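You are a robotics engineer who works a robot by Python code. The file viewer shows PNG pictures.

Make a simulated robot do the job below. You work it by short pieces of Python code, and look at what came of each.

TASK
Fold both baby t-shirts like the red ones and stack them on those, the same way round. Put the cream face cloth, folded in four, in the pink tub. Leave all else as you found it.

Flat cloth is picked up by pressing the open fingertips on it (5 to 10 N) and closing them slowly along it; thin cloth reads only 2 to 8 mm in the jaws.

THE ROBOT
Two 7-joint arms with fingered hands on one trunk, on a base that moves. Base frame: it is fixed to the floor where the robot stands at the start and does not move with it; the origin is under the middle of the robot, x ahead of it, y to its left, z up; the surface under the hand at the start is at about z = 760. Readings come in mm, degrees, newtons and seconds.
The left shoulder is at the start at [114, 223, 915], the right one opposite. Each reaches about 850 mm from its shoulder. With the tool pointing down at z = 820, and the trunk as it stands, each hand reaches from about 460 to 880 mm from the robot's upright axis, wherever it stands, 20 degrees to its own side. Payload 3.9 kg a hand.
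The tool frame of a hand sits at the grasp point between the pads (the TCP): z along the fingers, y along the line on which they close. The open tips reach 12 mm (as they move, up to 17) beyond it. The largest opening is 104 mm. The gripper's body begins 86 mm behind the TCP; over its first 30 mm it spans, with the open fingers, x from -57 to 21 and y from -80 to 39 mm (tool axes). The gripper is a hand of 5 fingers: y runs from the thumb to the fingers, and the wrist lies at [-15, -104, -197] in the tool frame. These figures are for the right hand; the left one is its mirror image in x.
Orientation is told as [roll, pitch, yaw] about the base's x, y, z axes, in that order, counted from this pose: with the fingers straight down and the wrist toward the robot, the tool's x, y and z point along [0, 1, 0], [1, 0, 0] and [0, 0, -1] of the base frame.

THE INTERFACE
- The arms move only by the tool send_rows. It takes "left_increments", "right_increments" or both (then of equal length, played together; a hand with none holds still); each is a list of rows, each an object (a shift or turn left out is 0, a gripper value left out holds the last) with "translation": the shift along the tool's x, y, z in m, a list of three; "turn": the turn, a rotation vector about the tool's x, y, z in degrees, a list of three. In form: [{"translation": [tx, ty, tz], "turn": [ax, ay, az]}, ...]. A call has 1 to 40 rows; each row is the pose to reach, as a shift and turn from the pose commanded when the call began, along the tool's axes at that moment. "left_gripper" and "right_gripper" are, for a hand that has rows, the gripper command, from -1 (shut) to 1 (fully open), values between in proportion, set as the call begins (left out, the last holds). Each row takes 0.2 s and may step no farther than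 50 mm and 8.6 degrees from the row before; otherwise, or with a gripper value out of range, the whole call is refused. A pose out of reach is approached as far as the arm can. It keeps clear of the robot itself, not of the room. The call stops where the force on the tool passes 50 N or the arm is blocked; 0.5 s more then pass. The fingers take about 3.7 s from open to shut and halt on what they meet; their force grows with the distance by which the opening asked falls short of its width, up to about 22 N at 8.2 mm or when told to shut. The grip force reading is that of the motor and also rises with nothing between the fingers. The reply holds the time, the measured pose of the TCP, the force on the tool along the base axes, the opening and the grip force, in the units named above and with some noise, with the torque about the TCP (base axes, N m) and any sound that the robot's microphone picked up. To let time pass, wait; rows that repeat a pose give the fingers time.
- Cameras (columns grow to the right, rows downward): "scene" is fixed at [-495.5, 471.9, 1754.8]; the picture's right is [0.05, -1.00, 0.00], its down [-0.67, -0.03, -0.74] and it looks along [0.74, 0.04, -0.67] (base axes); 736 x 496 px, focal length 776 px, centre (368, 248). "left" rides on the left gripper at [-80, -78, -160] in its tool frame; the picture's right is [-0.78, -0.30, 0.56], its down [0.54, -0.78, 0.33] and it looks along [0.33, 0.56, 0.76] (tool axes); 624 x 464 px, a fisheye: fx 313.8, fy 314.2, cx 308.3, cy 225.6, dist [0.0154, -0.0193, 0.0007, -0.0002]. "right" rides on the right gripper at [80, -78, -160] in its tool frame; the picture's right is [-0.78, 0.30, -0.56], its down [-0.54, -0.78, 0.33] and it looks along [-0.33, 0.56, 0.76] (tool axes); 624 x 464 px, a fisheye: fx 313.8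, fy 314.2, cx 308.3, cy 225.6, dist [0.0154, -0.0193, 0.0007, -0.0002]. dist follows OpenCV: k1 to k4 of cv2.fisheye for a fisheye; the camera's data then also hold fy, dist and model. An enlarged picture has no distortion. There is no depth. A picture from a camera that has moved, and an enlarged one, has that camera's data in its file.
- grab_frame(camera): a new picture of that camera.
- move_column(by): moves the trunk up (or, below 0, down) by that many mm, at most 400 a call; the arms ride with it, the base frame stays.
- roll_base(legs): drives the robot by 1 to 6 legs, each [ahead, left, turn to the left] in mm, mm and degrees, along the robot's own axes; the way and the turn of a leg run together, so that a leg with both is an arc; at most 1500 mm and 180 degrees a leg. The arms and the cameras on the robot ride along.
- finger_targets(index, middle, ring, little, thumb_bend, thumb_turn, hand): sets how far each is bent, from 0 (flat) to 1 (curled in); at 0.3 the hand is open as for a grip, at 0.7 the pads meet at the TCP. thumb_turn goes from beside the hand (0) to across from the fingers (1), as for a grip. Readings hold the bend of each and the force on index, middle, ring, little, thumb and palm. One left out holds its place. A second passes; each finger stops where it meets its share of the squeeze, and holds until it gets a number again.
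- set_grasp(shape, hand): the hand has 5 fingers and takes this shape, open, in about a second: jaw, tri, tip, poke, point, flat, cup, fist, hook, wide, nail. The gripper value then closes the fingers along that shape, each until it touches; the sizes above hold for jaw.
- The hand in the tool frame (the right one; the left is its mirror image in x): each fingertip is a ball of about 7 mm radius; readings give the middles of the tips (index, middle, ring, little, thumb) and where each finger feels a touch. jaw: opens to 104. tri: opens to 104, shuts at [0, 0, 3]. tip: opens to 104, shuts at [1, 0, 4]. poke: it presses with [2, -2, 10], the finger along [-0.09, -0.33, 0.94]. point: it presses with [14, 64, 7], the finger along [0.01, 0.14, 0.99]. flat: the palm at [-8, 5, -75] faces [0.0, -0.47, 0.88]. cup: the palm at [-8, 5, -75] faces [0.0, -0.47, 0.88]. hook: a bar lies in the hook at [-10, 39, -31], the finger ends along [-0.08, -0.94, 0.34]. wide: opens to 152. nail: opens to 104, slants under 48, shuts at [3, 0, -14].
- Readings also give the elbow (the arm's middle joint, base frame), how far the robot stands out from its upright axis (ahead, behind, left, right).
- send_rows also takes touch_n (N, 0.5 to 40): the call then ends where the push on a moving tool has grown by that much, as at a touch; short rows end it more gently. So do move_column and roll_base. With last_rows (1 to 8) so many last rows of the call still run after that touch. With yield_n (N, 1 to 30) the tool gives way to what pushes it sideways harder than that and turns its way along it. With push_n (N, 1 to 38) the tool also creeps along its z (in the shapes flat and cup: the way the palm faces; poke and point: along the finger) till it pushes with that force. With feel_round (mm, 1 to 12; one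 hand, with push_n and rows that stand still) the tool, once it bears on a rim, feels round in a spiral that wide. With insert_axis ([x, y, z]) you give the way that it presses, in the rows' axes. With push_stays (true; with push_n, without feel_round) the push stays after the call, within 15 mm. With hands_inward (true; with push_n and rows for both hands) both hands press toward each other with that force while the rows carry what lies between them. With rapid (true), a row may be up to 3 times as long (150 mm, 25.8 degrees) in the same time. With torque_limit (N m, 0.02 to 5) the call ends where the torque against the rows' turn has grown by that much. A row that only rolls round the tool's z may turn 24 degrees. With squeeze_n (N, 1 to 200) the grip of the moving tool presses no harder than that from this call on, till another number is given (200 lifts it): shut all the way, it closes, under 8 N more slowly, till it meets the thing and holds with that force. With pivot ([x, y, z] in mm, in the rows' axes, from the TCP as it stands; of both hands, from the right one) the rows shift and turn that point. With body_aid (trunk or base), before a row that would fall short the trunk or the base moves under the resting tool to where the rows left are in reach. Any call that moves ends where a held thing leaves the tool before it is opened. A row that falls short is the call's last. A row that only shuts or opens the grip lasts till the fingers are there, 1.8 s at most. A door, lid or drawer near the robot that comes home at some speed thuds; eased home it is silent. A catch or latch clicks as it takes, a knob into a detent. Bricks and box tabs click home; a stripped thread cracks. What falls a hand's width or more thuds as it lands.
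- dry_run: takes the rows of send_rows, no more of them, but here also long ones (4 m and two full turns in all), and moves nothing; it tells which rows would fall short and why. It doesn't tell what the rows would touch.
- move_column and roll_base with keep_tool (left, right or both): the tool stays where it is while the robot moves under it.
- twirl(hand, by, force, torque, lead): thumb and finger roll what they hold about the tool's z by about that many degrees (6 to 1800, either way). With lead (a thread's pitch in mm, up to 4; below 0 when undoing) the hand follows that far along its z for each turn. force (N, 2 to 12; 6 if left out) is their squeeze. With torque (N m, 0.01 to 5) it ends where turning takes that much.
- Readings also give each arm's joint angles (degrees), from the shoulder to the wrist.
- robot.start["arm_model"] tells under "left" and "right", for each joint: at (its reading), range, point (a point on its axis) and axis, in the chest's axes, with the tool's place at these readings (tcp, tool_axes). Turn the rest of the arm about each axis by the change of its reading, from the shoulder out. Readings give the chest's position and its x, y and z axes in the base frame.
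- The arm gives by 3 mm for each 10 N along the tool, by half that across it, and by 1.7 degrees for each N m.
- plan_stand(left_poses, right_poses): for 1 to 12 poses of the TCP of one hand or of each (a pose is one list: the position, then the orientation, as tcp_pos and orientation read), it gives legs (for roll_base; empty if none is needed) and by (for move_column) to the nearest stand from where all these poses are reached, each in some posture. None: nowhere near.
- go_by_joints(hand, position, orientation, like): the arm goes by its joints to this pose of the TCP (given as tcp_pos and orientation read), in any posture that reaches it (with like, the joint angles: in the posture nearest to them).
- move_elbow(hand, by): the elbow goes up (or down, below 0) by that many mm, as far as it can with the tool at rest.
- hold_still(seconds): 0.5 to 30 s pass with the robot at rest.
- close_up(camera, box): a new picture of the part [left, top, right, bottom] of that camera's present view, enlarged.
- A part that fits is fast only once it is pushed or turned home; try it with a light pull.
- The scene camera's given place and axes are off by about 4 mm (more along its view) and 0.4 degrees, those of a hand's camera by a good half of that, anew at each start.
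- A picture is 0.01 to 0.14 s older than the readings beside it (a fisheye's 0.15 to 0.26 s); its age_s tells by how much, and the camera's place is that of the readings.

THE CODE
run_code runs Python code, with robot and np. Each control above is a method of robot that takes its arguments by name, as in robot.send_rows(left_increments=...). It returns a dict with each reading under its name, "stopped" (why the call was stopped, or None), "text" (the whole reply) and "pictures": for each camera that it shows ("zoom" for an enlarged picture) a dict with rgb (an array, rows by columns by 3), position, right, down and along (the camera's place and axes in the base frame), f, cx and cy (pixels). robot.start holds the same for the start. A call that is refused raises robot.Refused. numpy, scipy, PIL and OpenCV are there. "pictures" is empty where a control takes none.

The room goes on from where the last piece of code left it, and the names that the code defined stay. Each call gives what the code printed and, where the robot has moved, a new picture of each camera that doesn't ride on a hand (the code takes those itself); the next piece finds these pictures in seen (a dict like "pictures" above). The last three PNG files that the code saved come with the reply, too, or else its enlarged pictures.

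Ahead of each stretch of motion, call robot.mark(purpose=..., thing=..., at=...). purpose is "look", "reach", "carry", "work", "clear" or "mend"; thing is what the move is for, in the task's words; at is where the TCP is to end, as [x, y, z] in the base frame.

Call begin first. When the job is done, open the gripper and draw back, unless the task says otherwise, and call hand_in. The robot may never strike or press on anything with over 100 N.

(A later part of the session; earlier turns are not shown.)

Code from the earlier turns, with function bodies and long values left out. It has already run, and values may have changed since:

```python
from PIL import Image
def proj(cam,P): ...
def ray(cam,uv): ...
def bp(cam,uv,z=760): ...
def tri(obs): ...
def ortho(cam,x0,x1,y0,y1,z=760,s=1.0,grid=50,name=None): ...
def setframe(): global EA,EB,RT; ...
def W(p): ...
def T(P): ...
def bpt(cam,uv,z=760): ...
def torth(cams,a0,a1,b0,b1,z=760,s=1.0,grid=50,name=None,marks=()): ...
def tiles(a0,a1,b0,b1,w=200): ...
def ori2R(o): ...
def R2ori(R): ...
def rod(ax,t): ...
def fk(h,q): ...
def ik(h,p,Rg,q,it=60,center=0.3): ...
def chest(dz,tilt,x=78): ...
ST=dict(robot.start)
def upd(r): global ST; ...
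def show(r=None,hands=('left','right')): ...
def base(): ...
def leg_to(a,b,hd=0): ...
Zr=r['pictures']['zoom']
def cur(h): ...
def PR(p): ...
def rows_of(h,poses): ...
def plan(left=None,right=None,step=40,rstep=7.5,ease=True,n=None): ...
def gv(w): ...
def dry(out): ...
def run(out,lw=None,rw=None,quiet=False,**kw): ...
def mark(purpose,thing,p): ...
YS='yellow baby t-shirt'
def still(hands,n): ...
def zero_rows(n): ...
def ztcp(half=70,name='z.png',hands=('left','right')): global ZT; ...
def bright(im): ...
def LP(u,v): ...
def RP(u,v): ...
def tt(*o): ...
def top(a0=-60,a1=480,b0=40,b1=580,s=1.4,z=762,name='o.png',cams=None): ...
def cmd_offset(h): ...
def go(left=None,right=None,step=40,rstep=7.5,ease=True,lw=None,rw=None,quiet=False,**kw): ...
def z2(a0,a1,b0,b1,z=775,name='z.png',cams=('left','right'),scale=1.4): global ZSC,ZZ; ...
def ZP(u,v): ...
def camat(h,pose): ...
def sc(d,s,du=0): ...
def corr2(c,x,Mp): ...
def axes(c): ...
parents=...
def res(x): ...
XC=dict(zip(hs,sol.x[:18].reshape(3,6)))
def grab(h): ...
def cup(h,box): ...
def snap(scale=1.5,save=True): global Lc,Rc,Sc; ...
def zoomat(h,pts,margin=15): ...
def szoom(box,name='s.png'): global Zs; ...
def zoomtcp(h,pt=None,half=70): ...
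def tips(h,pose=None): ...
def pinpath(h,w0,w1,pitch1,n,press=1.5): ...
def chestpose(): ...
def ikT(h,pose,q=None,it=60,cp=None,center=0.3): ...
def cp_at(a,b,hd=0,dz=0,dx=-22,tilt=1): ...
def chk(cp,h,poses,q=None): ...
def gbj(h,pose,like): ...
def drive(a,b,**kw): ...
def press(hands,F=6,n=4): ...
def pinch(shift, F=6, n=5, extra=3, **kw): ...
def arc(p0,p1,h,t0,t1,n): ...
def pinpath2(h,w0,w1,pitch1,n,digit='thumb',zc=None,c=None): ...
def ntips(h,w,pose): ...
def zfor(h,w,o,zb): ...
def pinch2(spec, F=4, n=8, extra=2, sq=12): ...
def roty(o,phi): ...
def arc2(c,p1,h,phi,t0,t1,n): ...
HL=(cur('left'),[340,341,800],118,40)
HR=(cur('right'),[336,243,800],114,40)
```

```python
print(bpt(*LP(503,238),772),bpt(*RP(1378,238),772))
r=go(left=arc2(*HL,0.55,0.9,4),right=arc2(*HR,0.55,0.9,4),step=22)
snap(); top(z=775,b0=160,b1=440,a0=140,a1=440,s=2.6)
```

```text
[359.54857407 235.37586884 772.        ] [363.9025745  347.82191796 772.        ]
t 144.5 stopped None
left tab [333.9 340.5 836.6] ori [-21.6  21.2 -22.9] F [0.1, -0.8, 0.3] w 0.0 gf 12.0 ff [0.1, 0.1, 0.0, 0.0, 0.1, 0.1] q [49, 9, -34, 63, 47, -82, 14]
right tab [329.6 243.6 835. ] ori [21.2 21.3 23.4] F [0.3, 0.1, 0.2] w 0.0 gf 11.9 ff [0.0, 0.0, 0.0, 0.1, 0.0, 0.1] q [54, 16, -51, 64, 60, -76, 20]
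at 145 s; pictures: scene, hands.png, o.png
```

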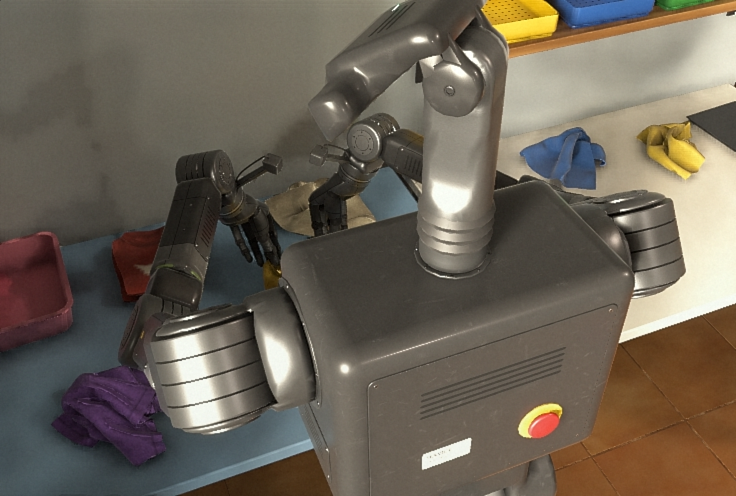

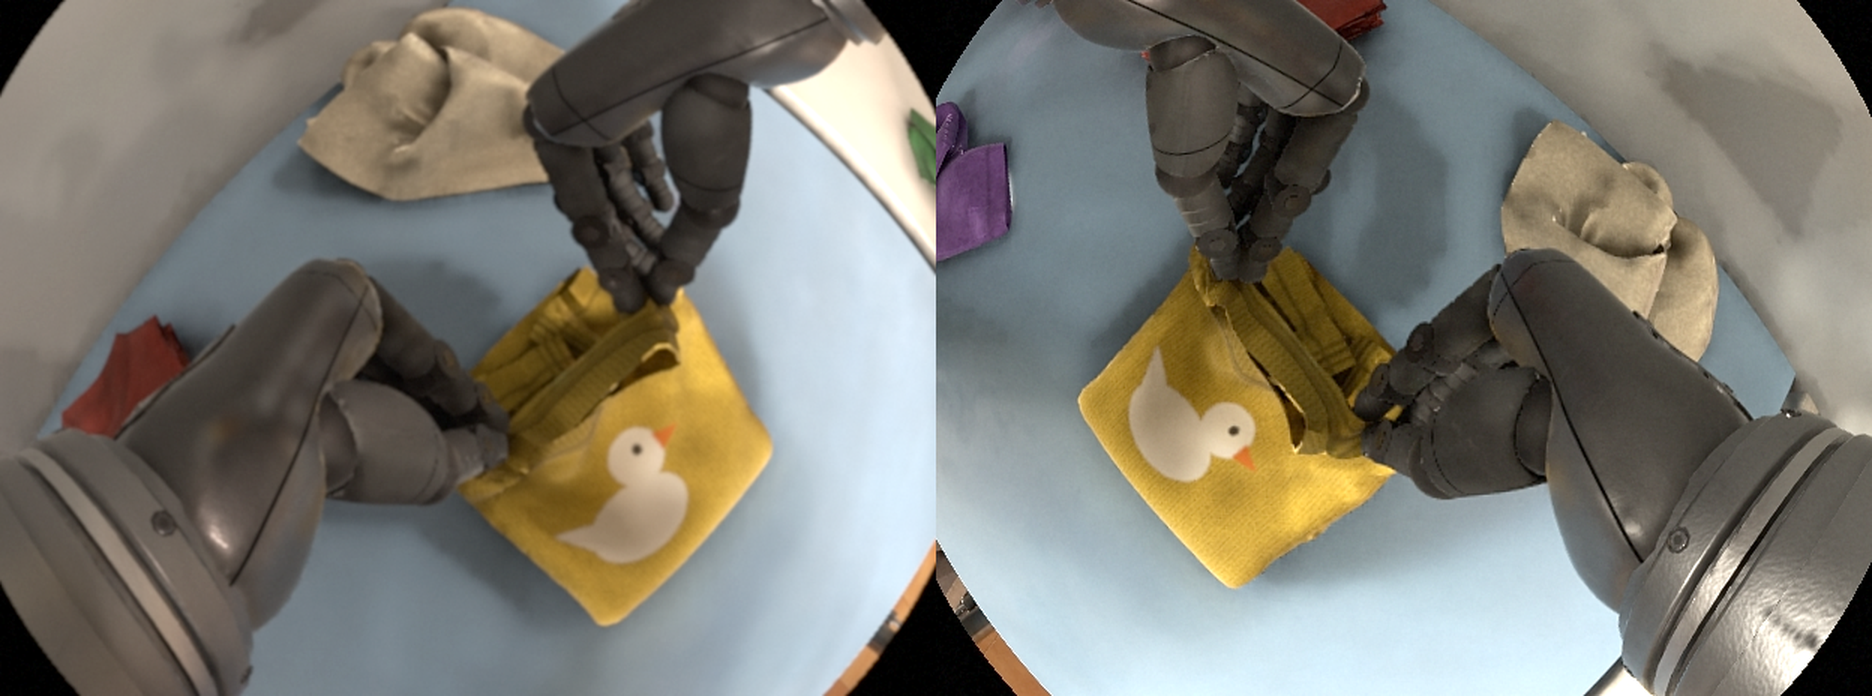

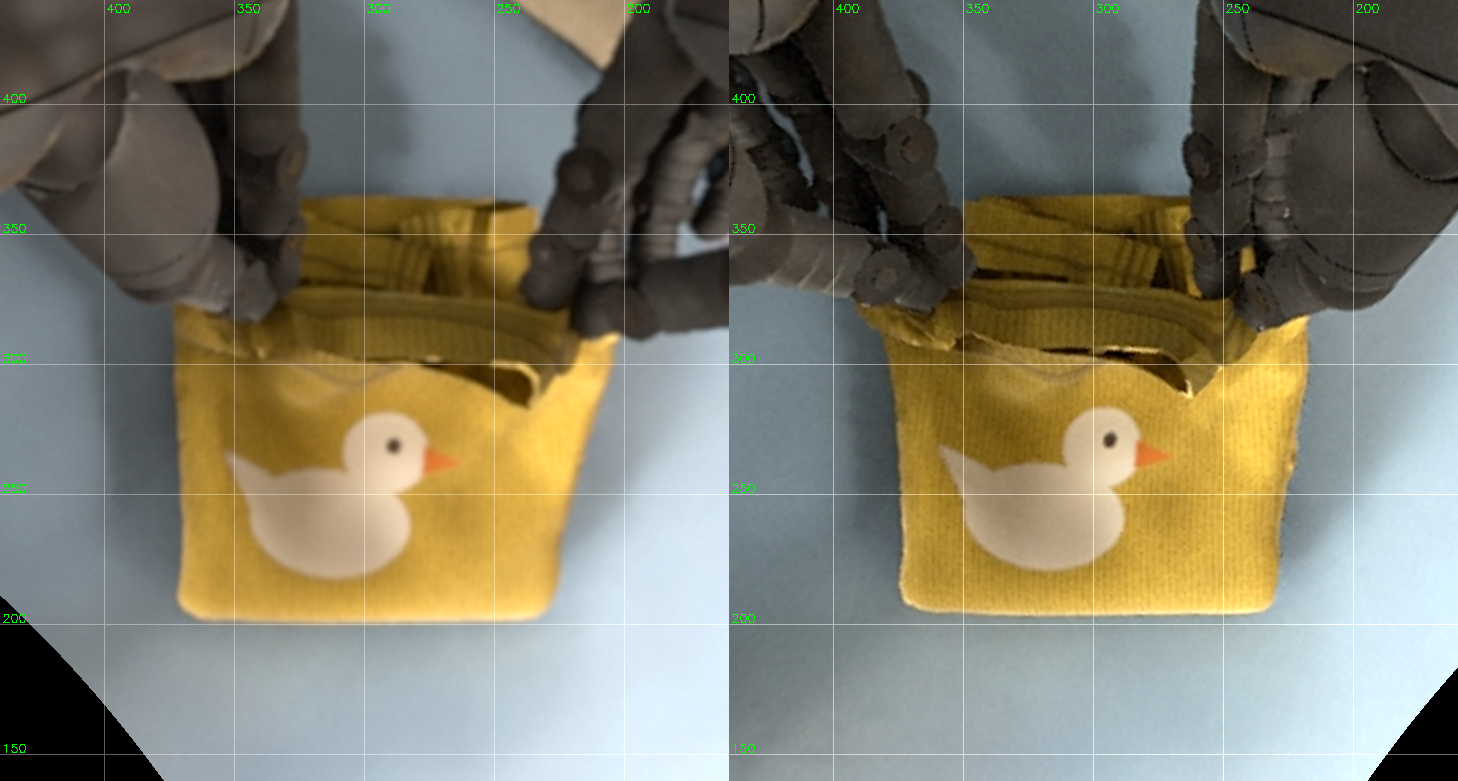

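```python
r=go(left=[np.r_[339,343,800,roty(HL[0][3:],46)]],right=[np.r_[337,243,800,roty(HR[0][3:],46)]],step=12)
mark('clear',YS,[360,343,805])
r=go(left=[[352,342,803]],right=[[350,245,803]],step=4,lw=26,rw=26)
print(tips('left'),tips('right'))
snap(); top(z=785,b0=160,b1=440,a0=140,a1=440,s=2.6)
```

```text
t 146.5 stopped None
left tab [339.  343.  799.8] ori [-25.8  30.4 -25.2] F [0.2, -0.8, 0.5] w 0.0 gf 11.7 ff [0.0, 0.1, 0.0, 0.1, 0.0, 0.0] q [56, 2, -34, 38, 50, -81, 5]
right tab [337.6 242.9 799.7] ori [25.7 30.7 25.2] F [-0.1, 0.3, 0.0] w 0.0 gf 12.0 ff [0.1, 0.1, 0.0, 0.0, 0.1, 0.0] q [59, 7, -50, 38, 65, -77, 8]
t 148.8 stopped None
left tab [352.5 342.6 803.6] ori [-25.8  30.4 -25.1] F [0.1, -0.9, 0.2] w 24.1 gf 0.0 ff [0.1, 0.1, 0.0, 0.0, 0.1, 0.0] q [60, 0, -34, 29, 51, -79, 2]
right tab [349.  245.2 803.4] ori [25.7 30.6 25.1] F [0.1, 0.1, -0.2] w 25.2 gf 0.0 ff [0.1, 0.0, 0.1, 0.0, 0.0, 0.0] q [62, 4, -50, 32, 65, -76, 5]
[[364.5 328.8 792. ]
 [367.8 344.4 786.5]
 [374.3 360.5 782.5]
 [384.8 376.5 785.7]
 [335.1 349.7 812.5]] [[361.3 258.8 792.9]
 [364.9 242.5 785.9]
 [370.6 227.6 782.4]
 [381.7 211.9 784.2]
 [331.1 238.7 812. ]]
at 149 s; pictures: scene, hands.png, o.png
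```

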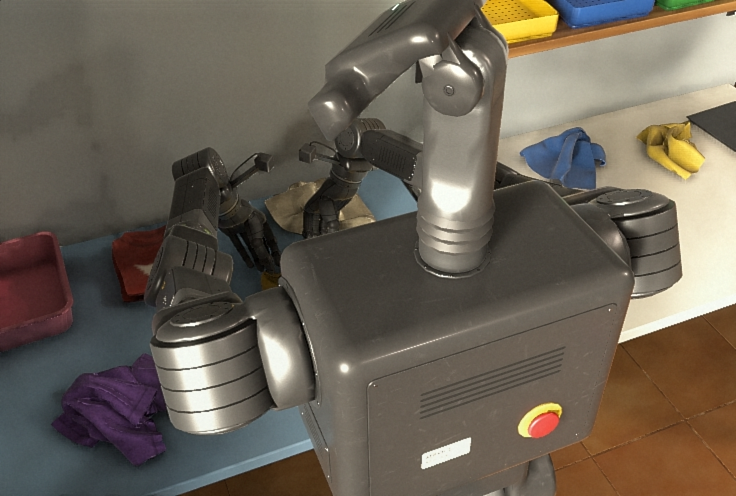

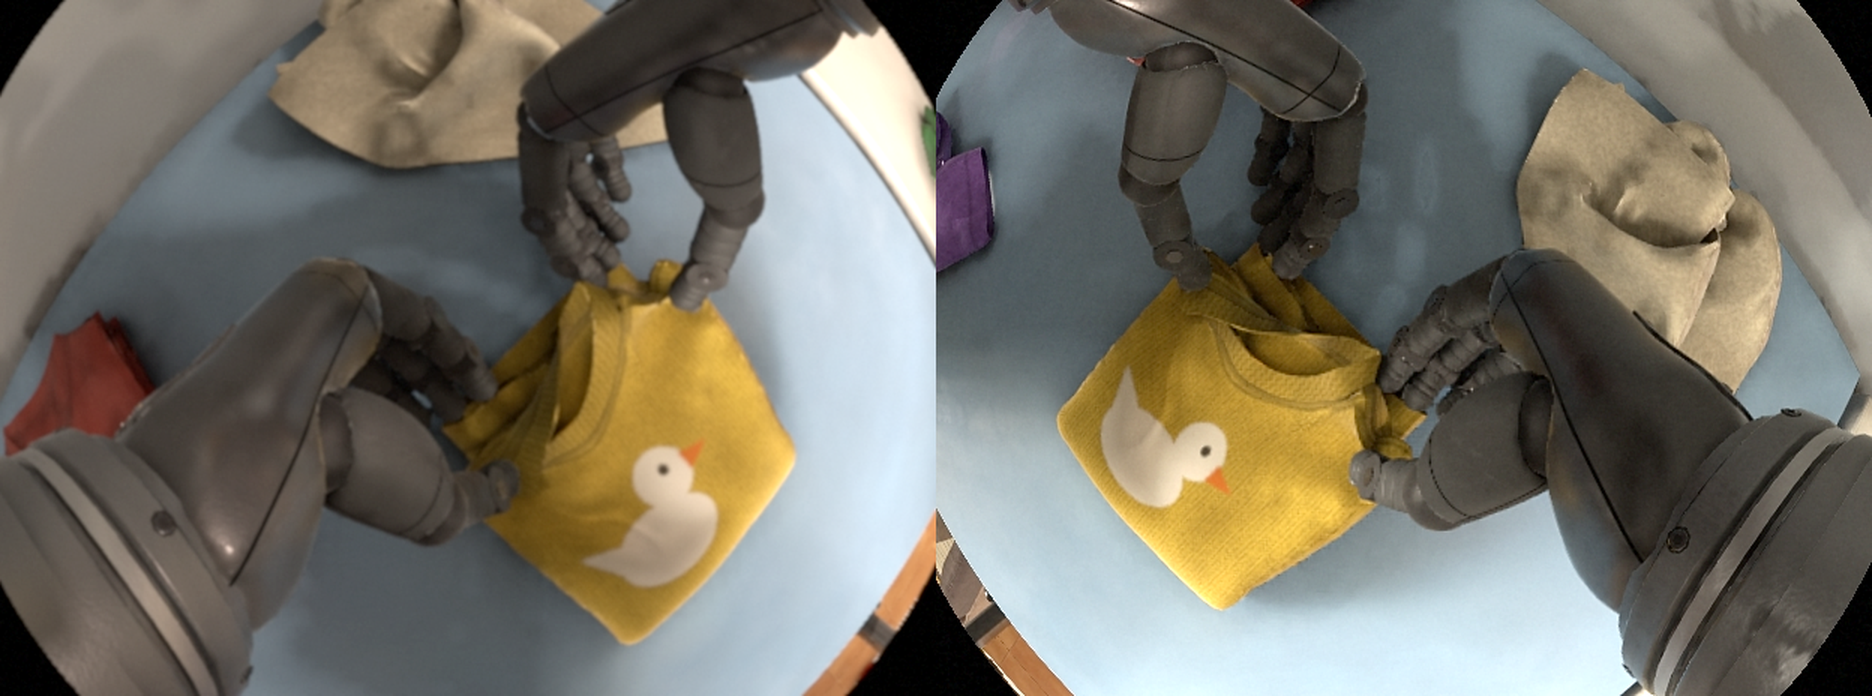

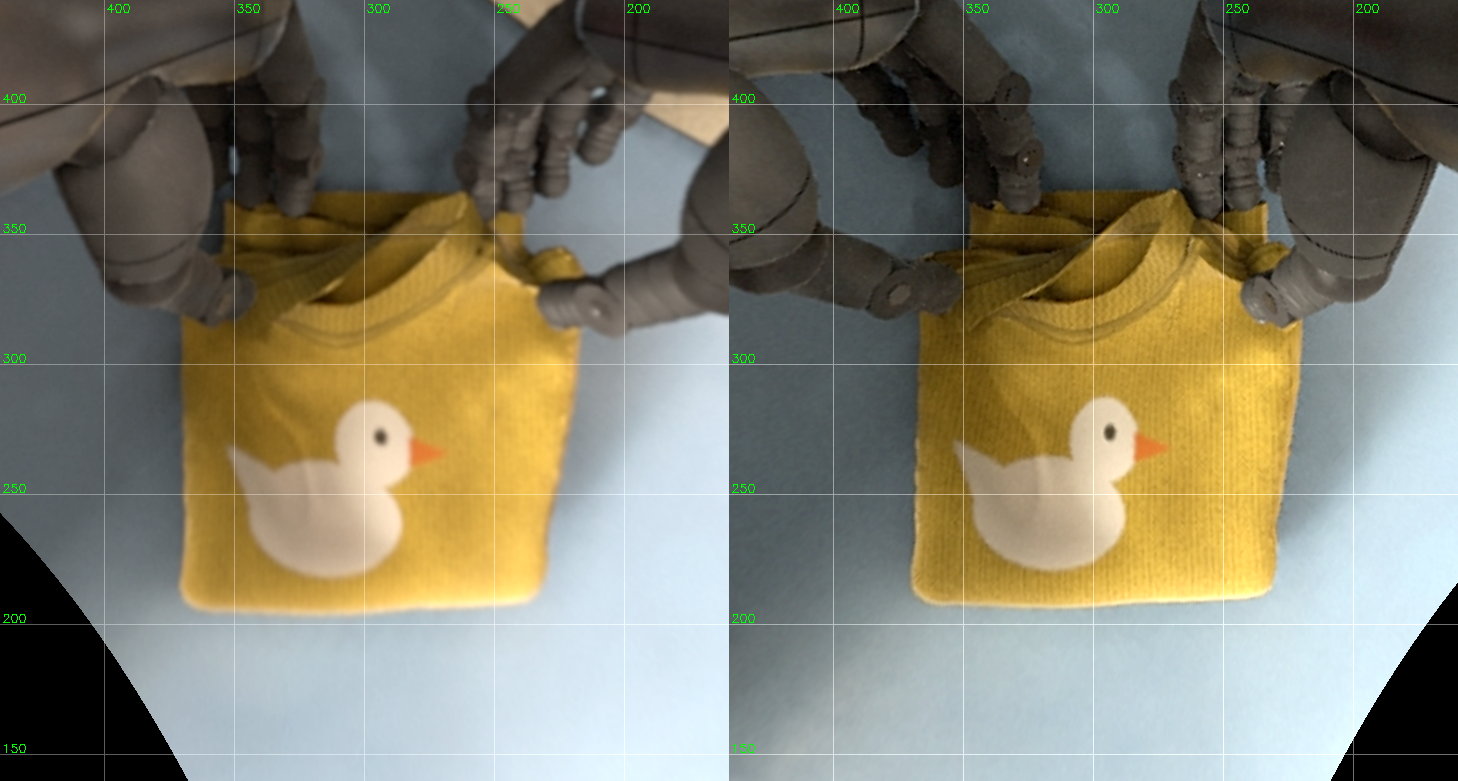

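```python
r=go(left=[[354,346,825],[335,375,860,-10,10,-35]],right=[[351,241,825],[330,205,860,10,10,35]],step=20)
snap(); top(z=785,b0=160,b1=440,a0=140,a1=440,s=2.6)
z2(200,380,215,375,z=780)
```

```text
t 150.8 stopped None
left tab [334.3 374.5 860.2] ori [-10.2  10.1 -34.9] F [0.3, -0.6, 0.0] w 24.1 gf 0.0 ff [0.0, 0.0, 0.1, 0.0, 0.1, 0.1] q [46, 15, -36, 77, 46, -81, 1]
right tab [330.3 204.4 860.3] ori [10.1 10.2 34.9] F [0.0, 0.4, 0.0] w 23.8 gf 0.1 ff [0.0, 0.0, 0.1, 0.1, 0.1, 0.0] q [53, 25, -52, 78, 59, -72, 7]
at 151 s; pictures: scene, hands.png, o.png, z.png
```

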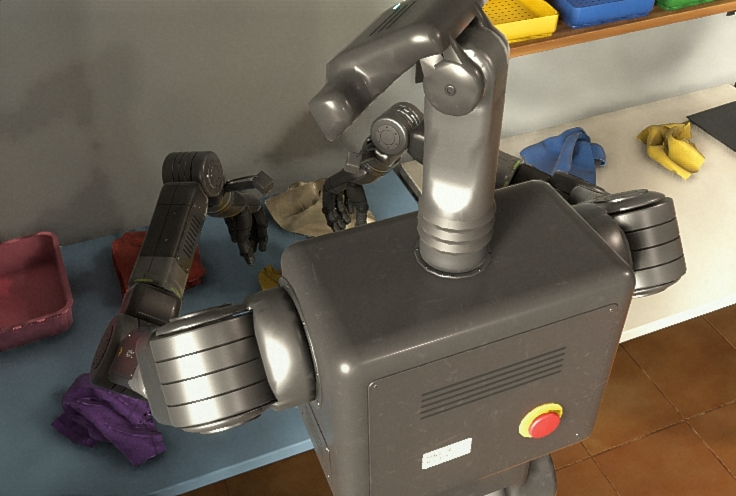

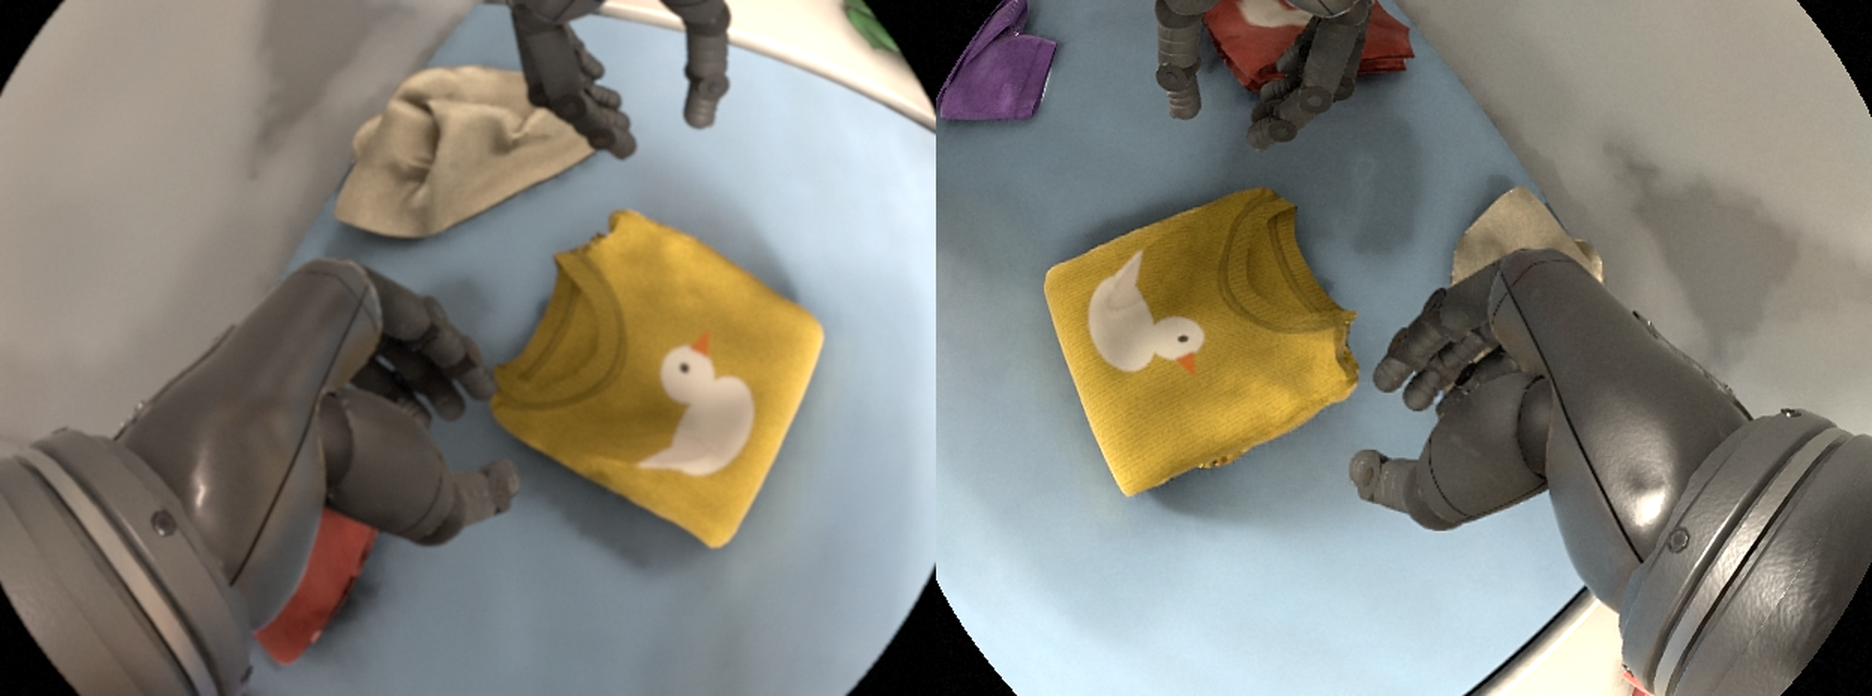

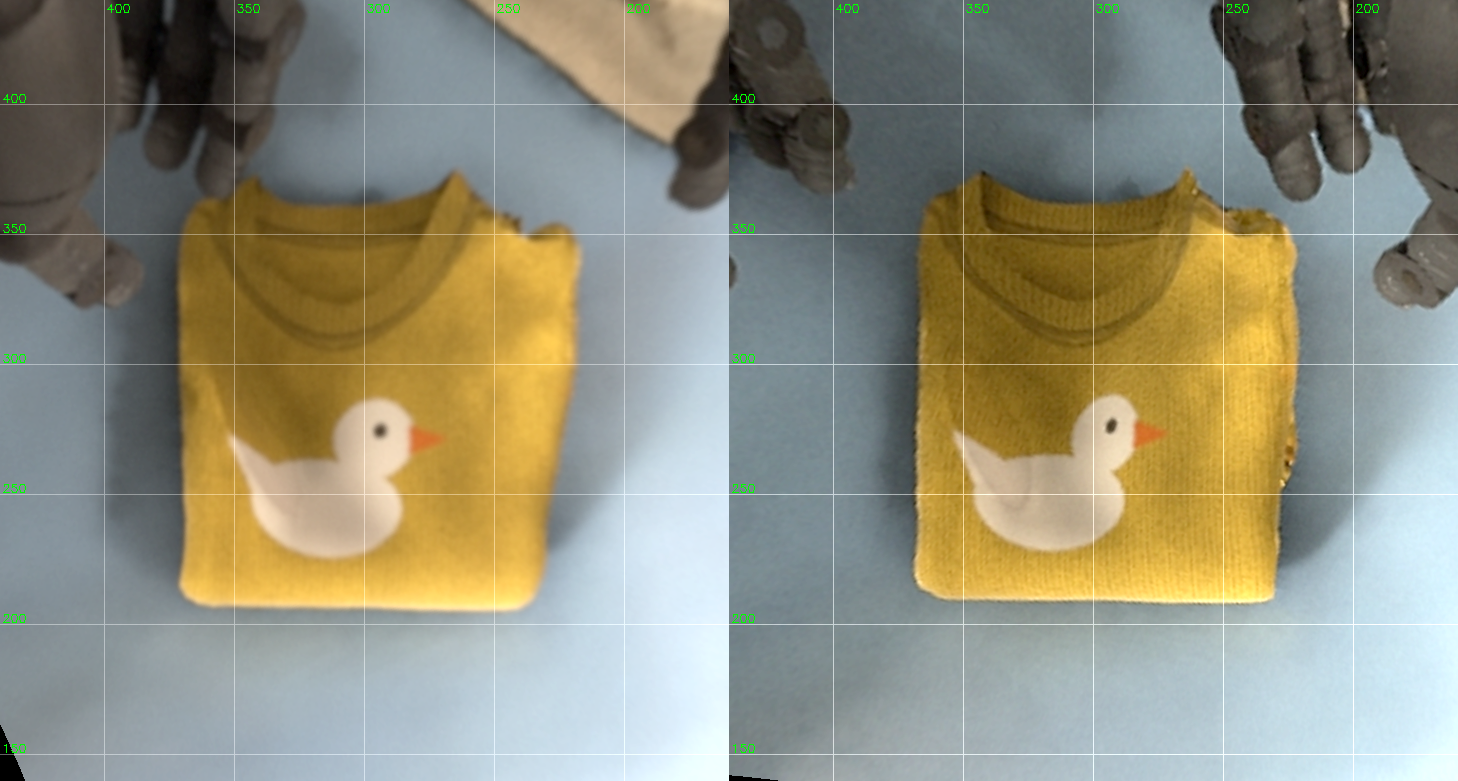

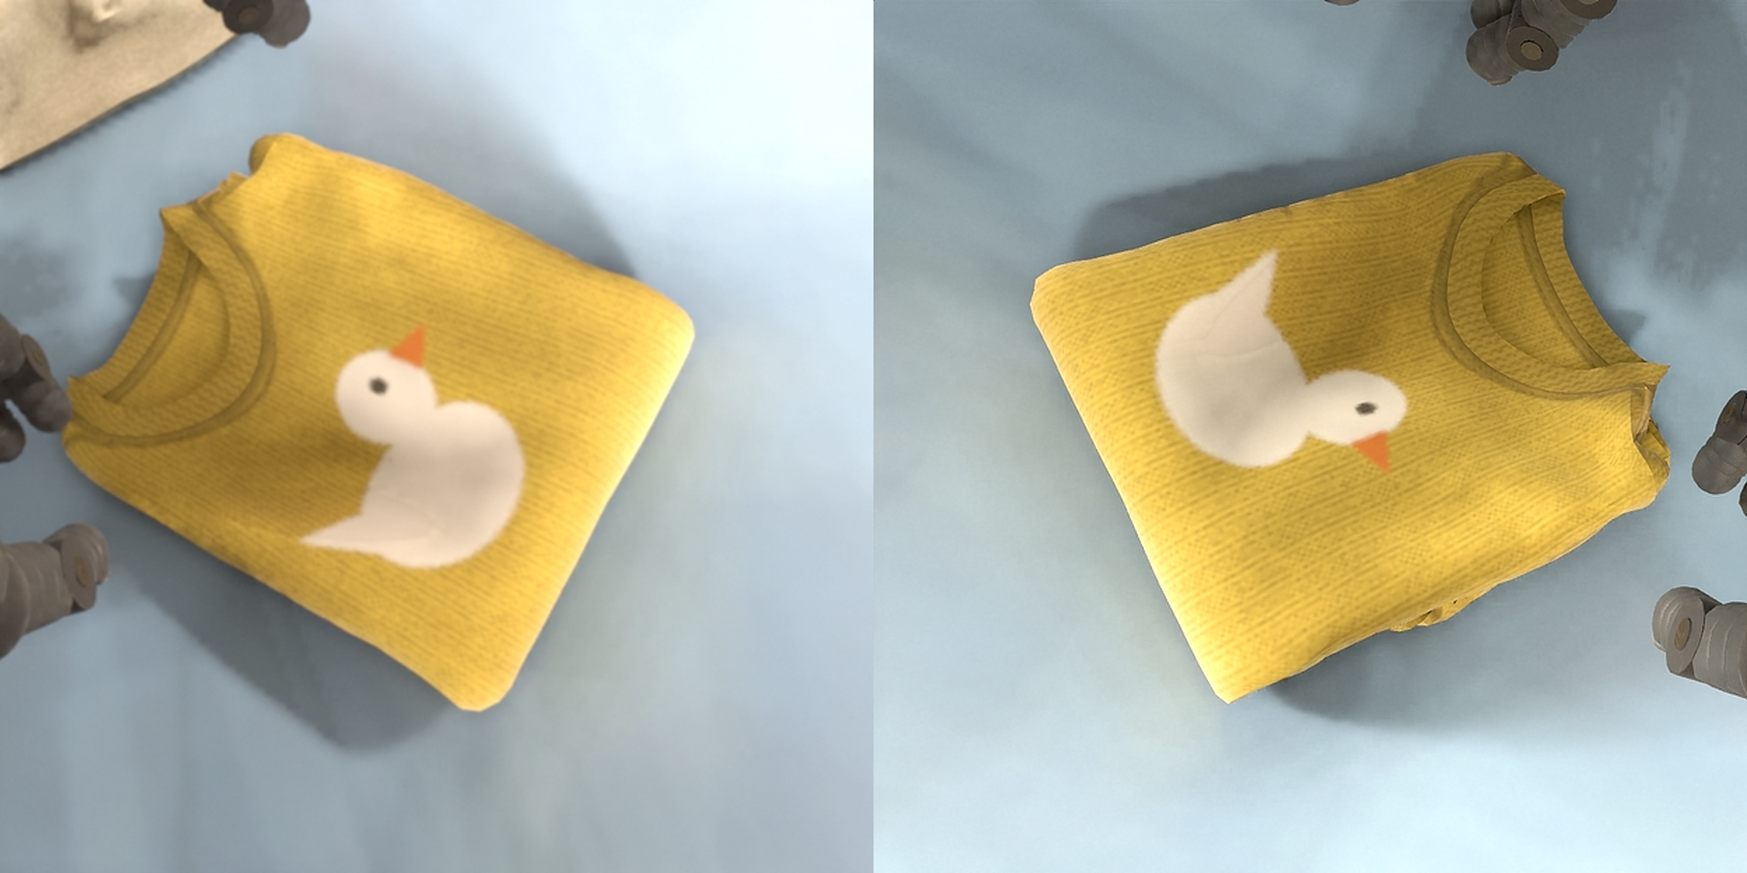

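```python
for a,b in [((378,385),(1366,408)),((424,325),(1390,472)),((300,541),(1277,250)),((162,208),(1670,367)),((69,378),(1565,190))]: tt(ZP(*a),ZP(*b))
Zrc=corr2(Zr,XC['right'],parents[2]); Zs=cup('scene',[90,200,230,320])
RED={}
for n,a,b in [('collarL',(224,134),(361,204)),('collarR',(410,92),(492,308)),('shoulderR',(493,98),(526,366)),('foldR',(556,306),(405,507)),('foldL',(238,394),(160,355)),('lowR',(540,340),(384,514)),('lowL',(222,420),(147,352)),('beak',(445,213),(410,388)),('tail',(259,271),(271,294))]:
    print(n,end=' '); RED[n]=tt((Zs,a),(Zrc,b))
ims=[bright(torth(c,350,610,420,640,s=3,z=792)) for c in (Zs,Zrc)]; Image.fromarray(np.concatenate(ims,1)).save('o.png')
for (a,b,hd,dz,dx,tilt) in [(-208,297,0,0,-22,1),(-80,315,0,0,-22,1),(-120,315,15,0,-22,1),(-208,310,0,-200,60,18),(-170,310,12,-130,35,13)]:
    print(a,b,hd,dz); cp=cp_at(a,b,hd,dz,dx,tilt)
    chk(cp,'left',[[465,585,810,0,-15,-90]]); chk(cp,'right',[[465,465,810,0,-15,90]])
```

```text
[275. 293. 783.] [1.3 1.3]
[272. 270. 788.] [1.8 1.8]
[274. 352. 786.] [1.4 1.4]
[376. 263. 783.] [1.4 1.4]
[373. 342. 785.] [1.3 1.3]
collarL [545. 572. 800.] [0.8 0.8]
collarR [558. 486. 788.] [0.8 0.8]
shoulderR [532. 451. 793.] [1.4 1.4]
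foldR [393. 456. 785.] [0.2 0.2]
foldL [381. 591. 790.] [3.5 3.5]
lowR [399. 465. 762.] [0.3 0.3]
lowL [392. 601. 769.] [2. 2.]
beak [448. 490. 805.] [0.3 0.3]
tail [450. 572. 796.] [0.7 0.7]
-208 297 0 0
  left [465, 585, 810, 0, -15, -90] [67, 24, -56, 19, 112, -83, -107] e97 m17 elbow [91, 638, 1092]
  right [465, 465, 810, 0, -15, 90] [61, -14, -58, 19, 99, -54, -84] e129 m9 elbow [87, 167, 1062]
-80 315 0 0
  left [465, 585, 810, 0, -15, -90] [60, 27, -49, 23, 108, -88, -108] e0 m21 elbow [198, 673, 1066]
  right [465, 465, 810, 0, -15, 90] [65, -18, -54, 7, 100, -59, -91] e1 m5 elbow [219, 206, 1086]
-120 315 15 0
  left [465, 585, 810, 0, -15, -90] [70, 5, -60, 6, 110, -83, -114] e60 m4 elbow [135, 622, 1100]
  right [465, 465, 810, 0, -15, 90] [58, 7, -54, 35, 98, -55, -75] e0 m30 elbow [233, 150, 1041]
-208 310 0 -200
  left [465, 585, 810, 0, -15, -90] [99, 27, -52, 21, 108, -100, -93] e0 m15 elbow [185, 668, 963]
  right [465, 465, 810, 0, -15, 90] [103, -18, -49, 7, 97, -71, -74] e2 m5 elbow [195, 203, 984]
-170 310 12 -130
  left [465, 585, 810, 0, -15, -90] [90, 13, -56, 19, 108, -93, -98] e27 m17 elbow [153, 664, 1006]
  right [465, 465, 810, 0, -15, 90] [79, 13, -56, 54, 94, -62, -54] e0 m36 elbow [253, 114, 948]
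at 151 s; pictures: o.png
```

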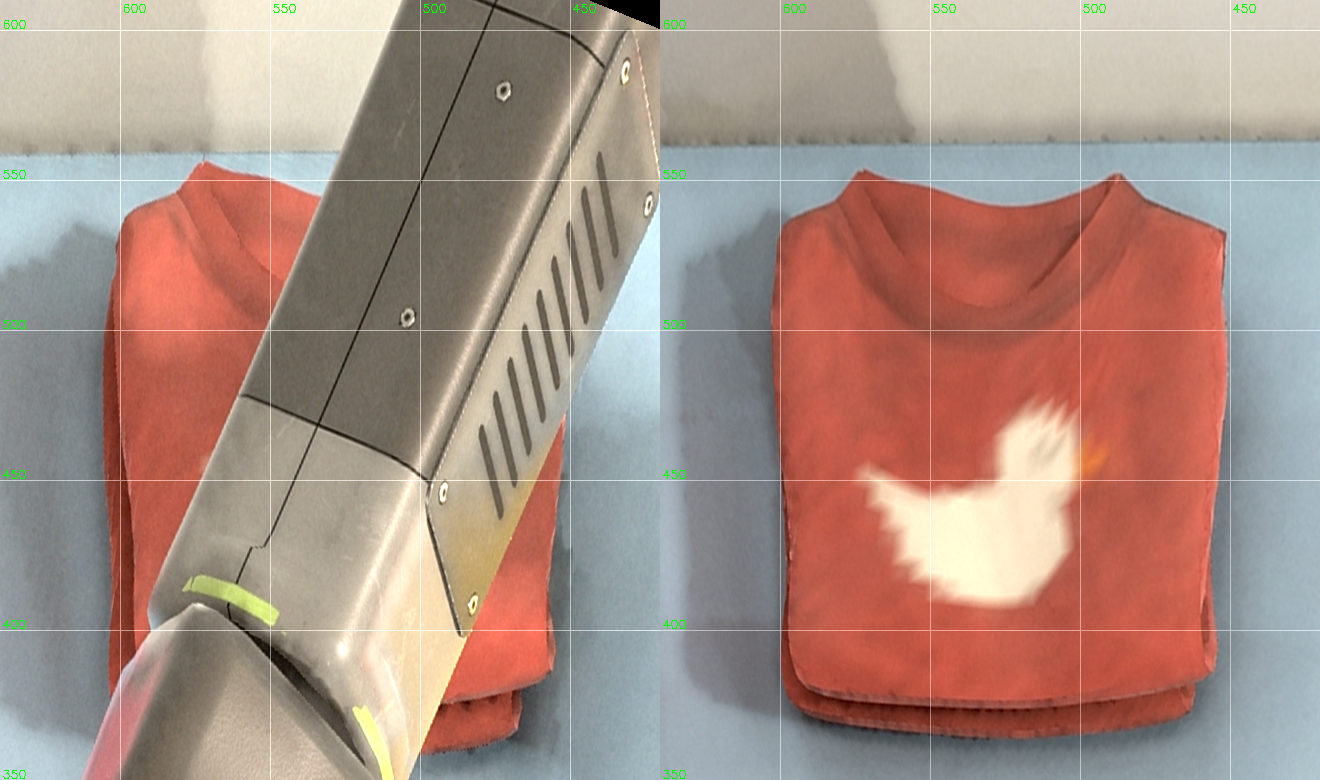

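```python
def pose_for(h,w,o,digit,ab,zdigit,zb):
    t=ntips(h,w,[0,0,0]+list(o)); ref={'fingers':(t[0]+t[1])/2,'thumb':t[4]}
    zr=t[4,2] if zdigit=='thumb' else t[:3,2].min()
    return [ab[0]-ref[digit][0],ab[1]-ref[digit][1],zb+7-zr]+list(o)
oL=[0,-18,-82]; oR=[0,-18,82]
gL=pose_for('left',46,oL,'fingers',(288,330),'thumb',762.5); gR=pose_for('right',46,oR,'fingers',(288,262),'thumb',762.5)
print(np.round(gL,1),np.round(gR,1))
eL=pose_for('left',4,oL,'fingers',(288,330),'thumb',762); eR=pose_for('right',4,oR,'fingers',(288,262),'thumb',762)
print(np.round(eL,1),np.round(eR,1))
print(dry({'left':[gL,eL],'right':[gR,eR]})[:200])
D=np.array([465-292,527-296,37,0,0,0])
for (a,b,hd,dz,dx,tilt) in [(-110,325,0,0,-22,1),(-110,325,5,0,-22,1),(-135,318,4,0,-22,1),(-150,312,4,-80,5,7)]:
    print(a,b,hd,dz); cp=cp_at(a,b,hd,dz,dx,tilt)
    chk(cp,'left',[(eL+D).round().tolist()]); chk(cp,'right',[(eR+D).round().tolist()])
```

```text
[281.4 359.1 781.8   0.  -18.  -82. ] [281.4 232.9 781.8   0.  -18.   82. ]
[284.2 339.4 774.8   0.  -18.  -82. ] [284.2 252.6 774.8   0.  -18.   82. ]
every row is in reach
left fingertips at the last pose, as now bent (base frame): [[461.0, 651.0, 777.0], [476.0, 660.0, 777.0], [490.0, 669.0, 781.0], [501.0, 680.0, 793.0], [445.0, 687.0, 765.0]]
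ri
-110 325 0 0
  left [457.0, 570.0, 812.0, 0.0, -18.0, -82.0] [57, 27, -45, 27, 108, -81, -101] e0 m25 elbow [164, 680, 1055]
  right [457.0, 484.0, 812.0, 0.0, -18.0, 82.0] [65, -18, -50, 7, 100, -52, -88] e2 m5 elbow [187, 216, 1083]
-110 325 5 0
  left [457.0, 570.0, 812.0, 0.0, -18.0, -82.0] [63, 17, -46, 14, 105, -83, -107] e7 m12 elbow [167, 654, 1074]
  right [457.0, 484.0, 812.0, 0.0, -18.0, 82.0] [58, -4, -56, 32, 97, -48, -72] e0 m19 elbow [202, 164, 1040]
-135 318 4 0
  left [457.0, 570.0, 812.0, 0.0, -18.0, -82.0] [63, 20, -51, 19, 111, -80, -104] e26 m17 elbow [141, 658, 1072]
  right [457.0, 484.0, 812.0, 0.0, -18.0, 82.0] [61, -10, -51, 19, 96, -50, -81] e17 m13 elbow [175, 190, 1060]
-150 312 4 -80
  left [457.0, 570.0, 812.0, 0.0, -18.0, -82.0] [74, 23, -47, 24, 107, -87, -96] e0 m22 elbow [156, 671, 1016]
  right [457.0, 484.0, 812.0, 0.0, -18.0, 82.0] [71, -3, -58, 38, 94, -52, -61] e0 m20 elbow [204, 147, 991]
at 151 s; pictures: scene
```

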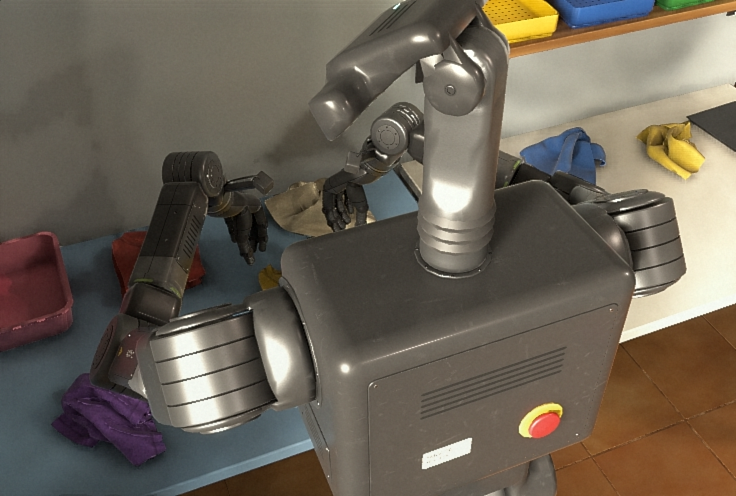

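```python
mark('reach',YS,gL)
up=lambda p,dz,db=0: [p[0],p[1]+db,p[2]+dz]+list(p[3:])
r=go(left=[up(gL,35,4),gL],right=[up(gR,35,-4),gR],step=20,lw=46,rw=46)
print(tips('left'),tips('right'))
snap()
```

```text
t 155.2 stopped None
left tab [281.8 359.3 782.1] ori [  0.1 -18.2 -82.1] F [-1.5, -0.6, 3.2] w 44.6 gf 0.0 ff [0.0, 0.0, 0.1, 0.0, 2.6, 0.1] q [32, 19, -30, 70, 82, -68, -72]
right tab [281.1 233.2 781.9] ori [  0.2 -18.1  81.9] F [-0.1, -0.1, 0.4] w 45.7 gf 0.1 ff [0.1, 0.0, 0.0, 0.0, 0.0, 0.0] q [38, 25, -44, 70, 92, -59, -71]
[[280.  329.  787.6]
 [296.2 330.5 787.6]
 [313.8 334.  791.9]
 [327.4 338.6 803.5]
 [276.5 388.2 769.9]] [[279.  264.  787.7]
 [297.  260.8 787.2]
 [312.8 257.9 791.4]
 [327.4 254.8 804. ]
 [277.3 204.9 769.6]]
at 155 s; pictures: scene, hands.png
```

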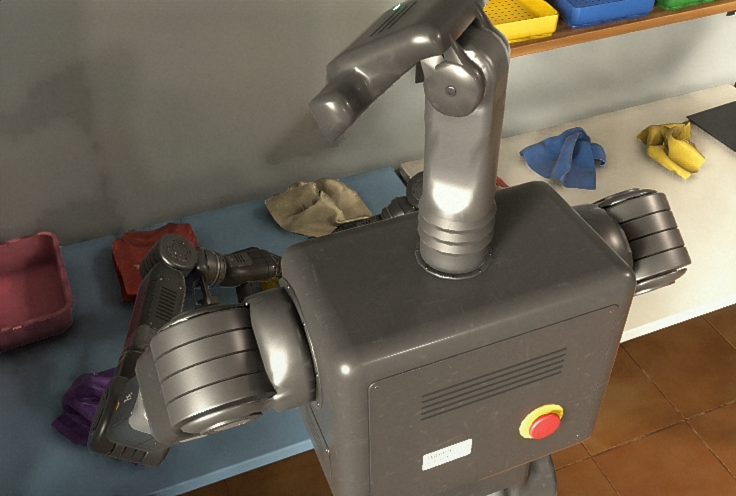

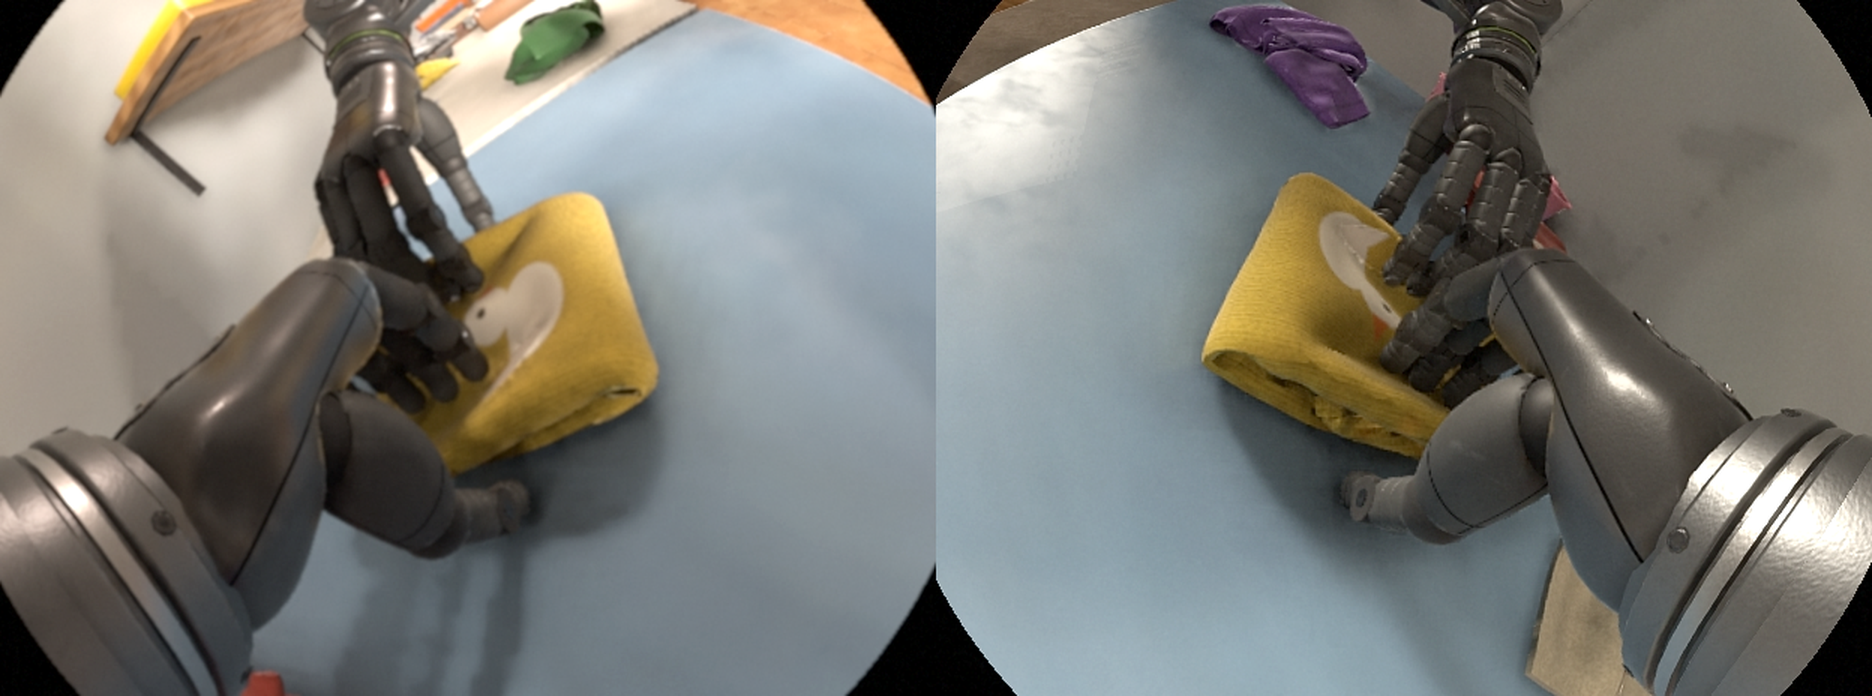

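```python
mark('work',YS,eL)
def linrows(p0,p1,n,extra=0): return np.array([np.array(p0)+(np.array(p1)-np.array(p0))*min(1,i/n) for i in range(1,n+extra+1)])
P={'left':linrows(cur('left'),up(eL,1.5),8,2),'right':linrows(cur('right'),up(eR,1),8,2)}
r=run(P,lw=0,rw=0,squeeze_n=8)
print(tips('left'),tips('right'))
snap(); ztcp(half=90)
```

```text
t 157.8 stopped None
left tab [284.  339.2 778.4] ori [  0.2 -18.3 -82.2] F [-0.9, -0.2, 6.2] w 0.0 gf 8.5 ff [0.0, 0.0, 0.0, 0.0, 0.0, 0.0] q [33, 17, -32, 69, 80, -67, -72]
right tab [284.8 252.9 779.5] ori [ -0.1 -18.4  82. ] F [0.9, -0.2, 7.1] w 0.0 gf 8.4 ff [0.1, 0.1, 0.0, 0.0, 0.0, 0.0] q [39, 23, -46, 69, 92, -58, -71]
[[278.2 333.5 776.3]
 [295.7 336.1 776. ]
 [311.8 342.4 779.3]
 [325.  347.  791.2]
 [283.8 350.8 770.7]] [[280.5 262.  777.1]
 [296.9 260.  778.5]
 [312.9 249.9 779.1]
 [327.7 244.1 791.3]
 [284.1 240.4 771.1]]
at 158 s; pictures: scene, hands.png, z.png
```

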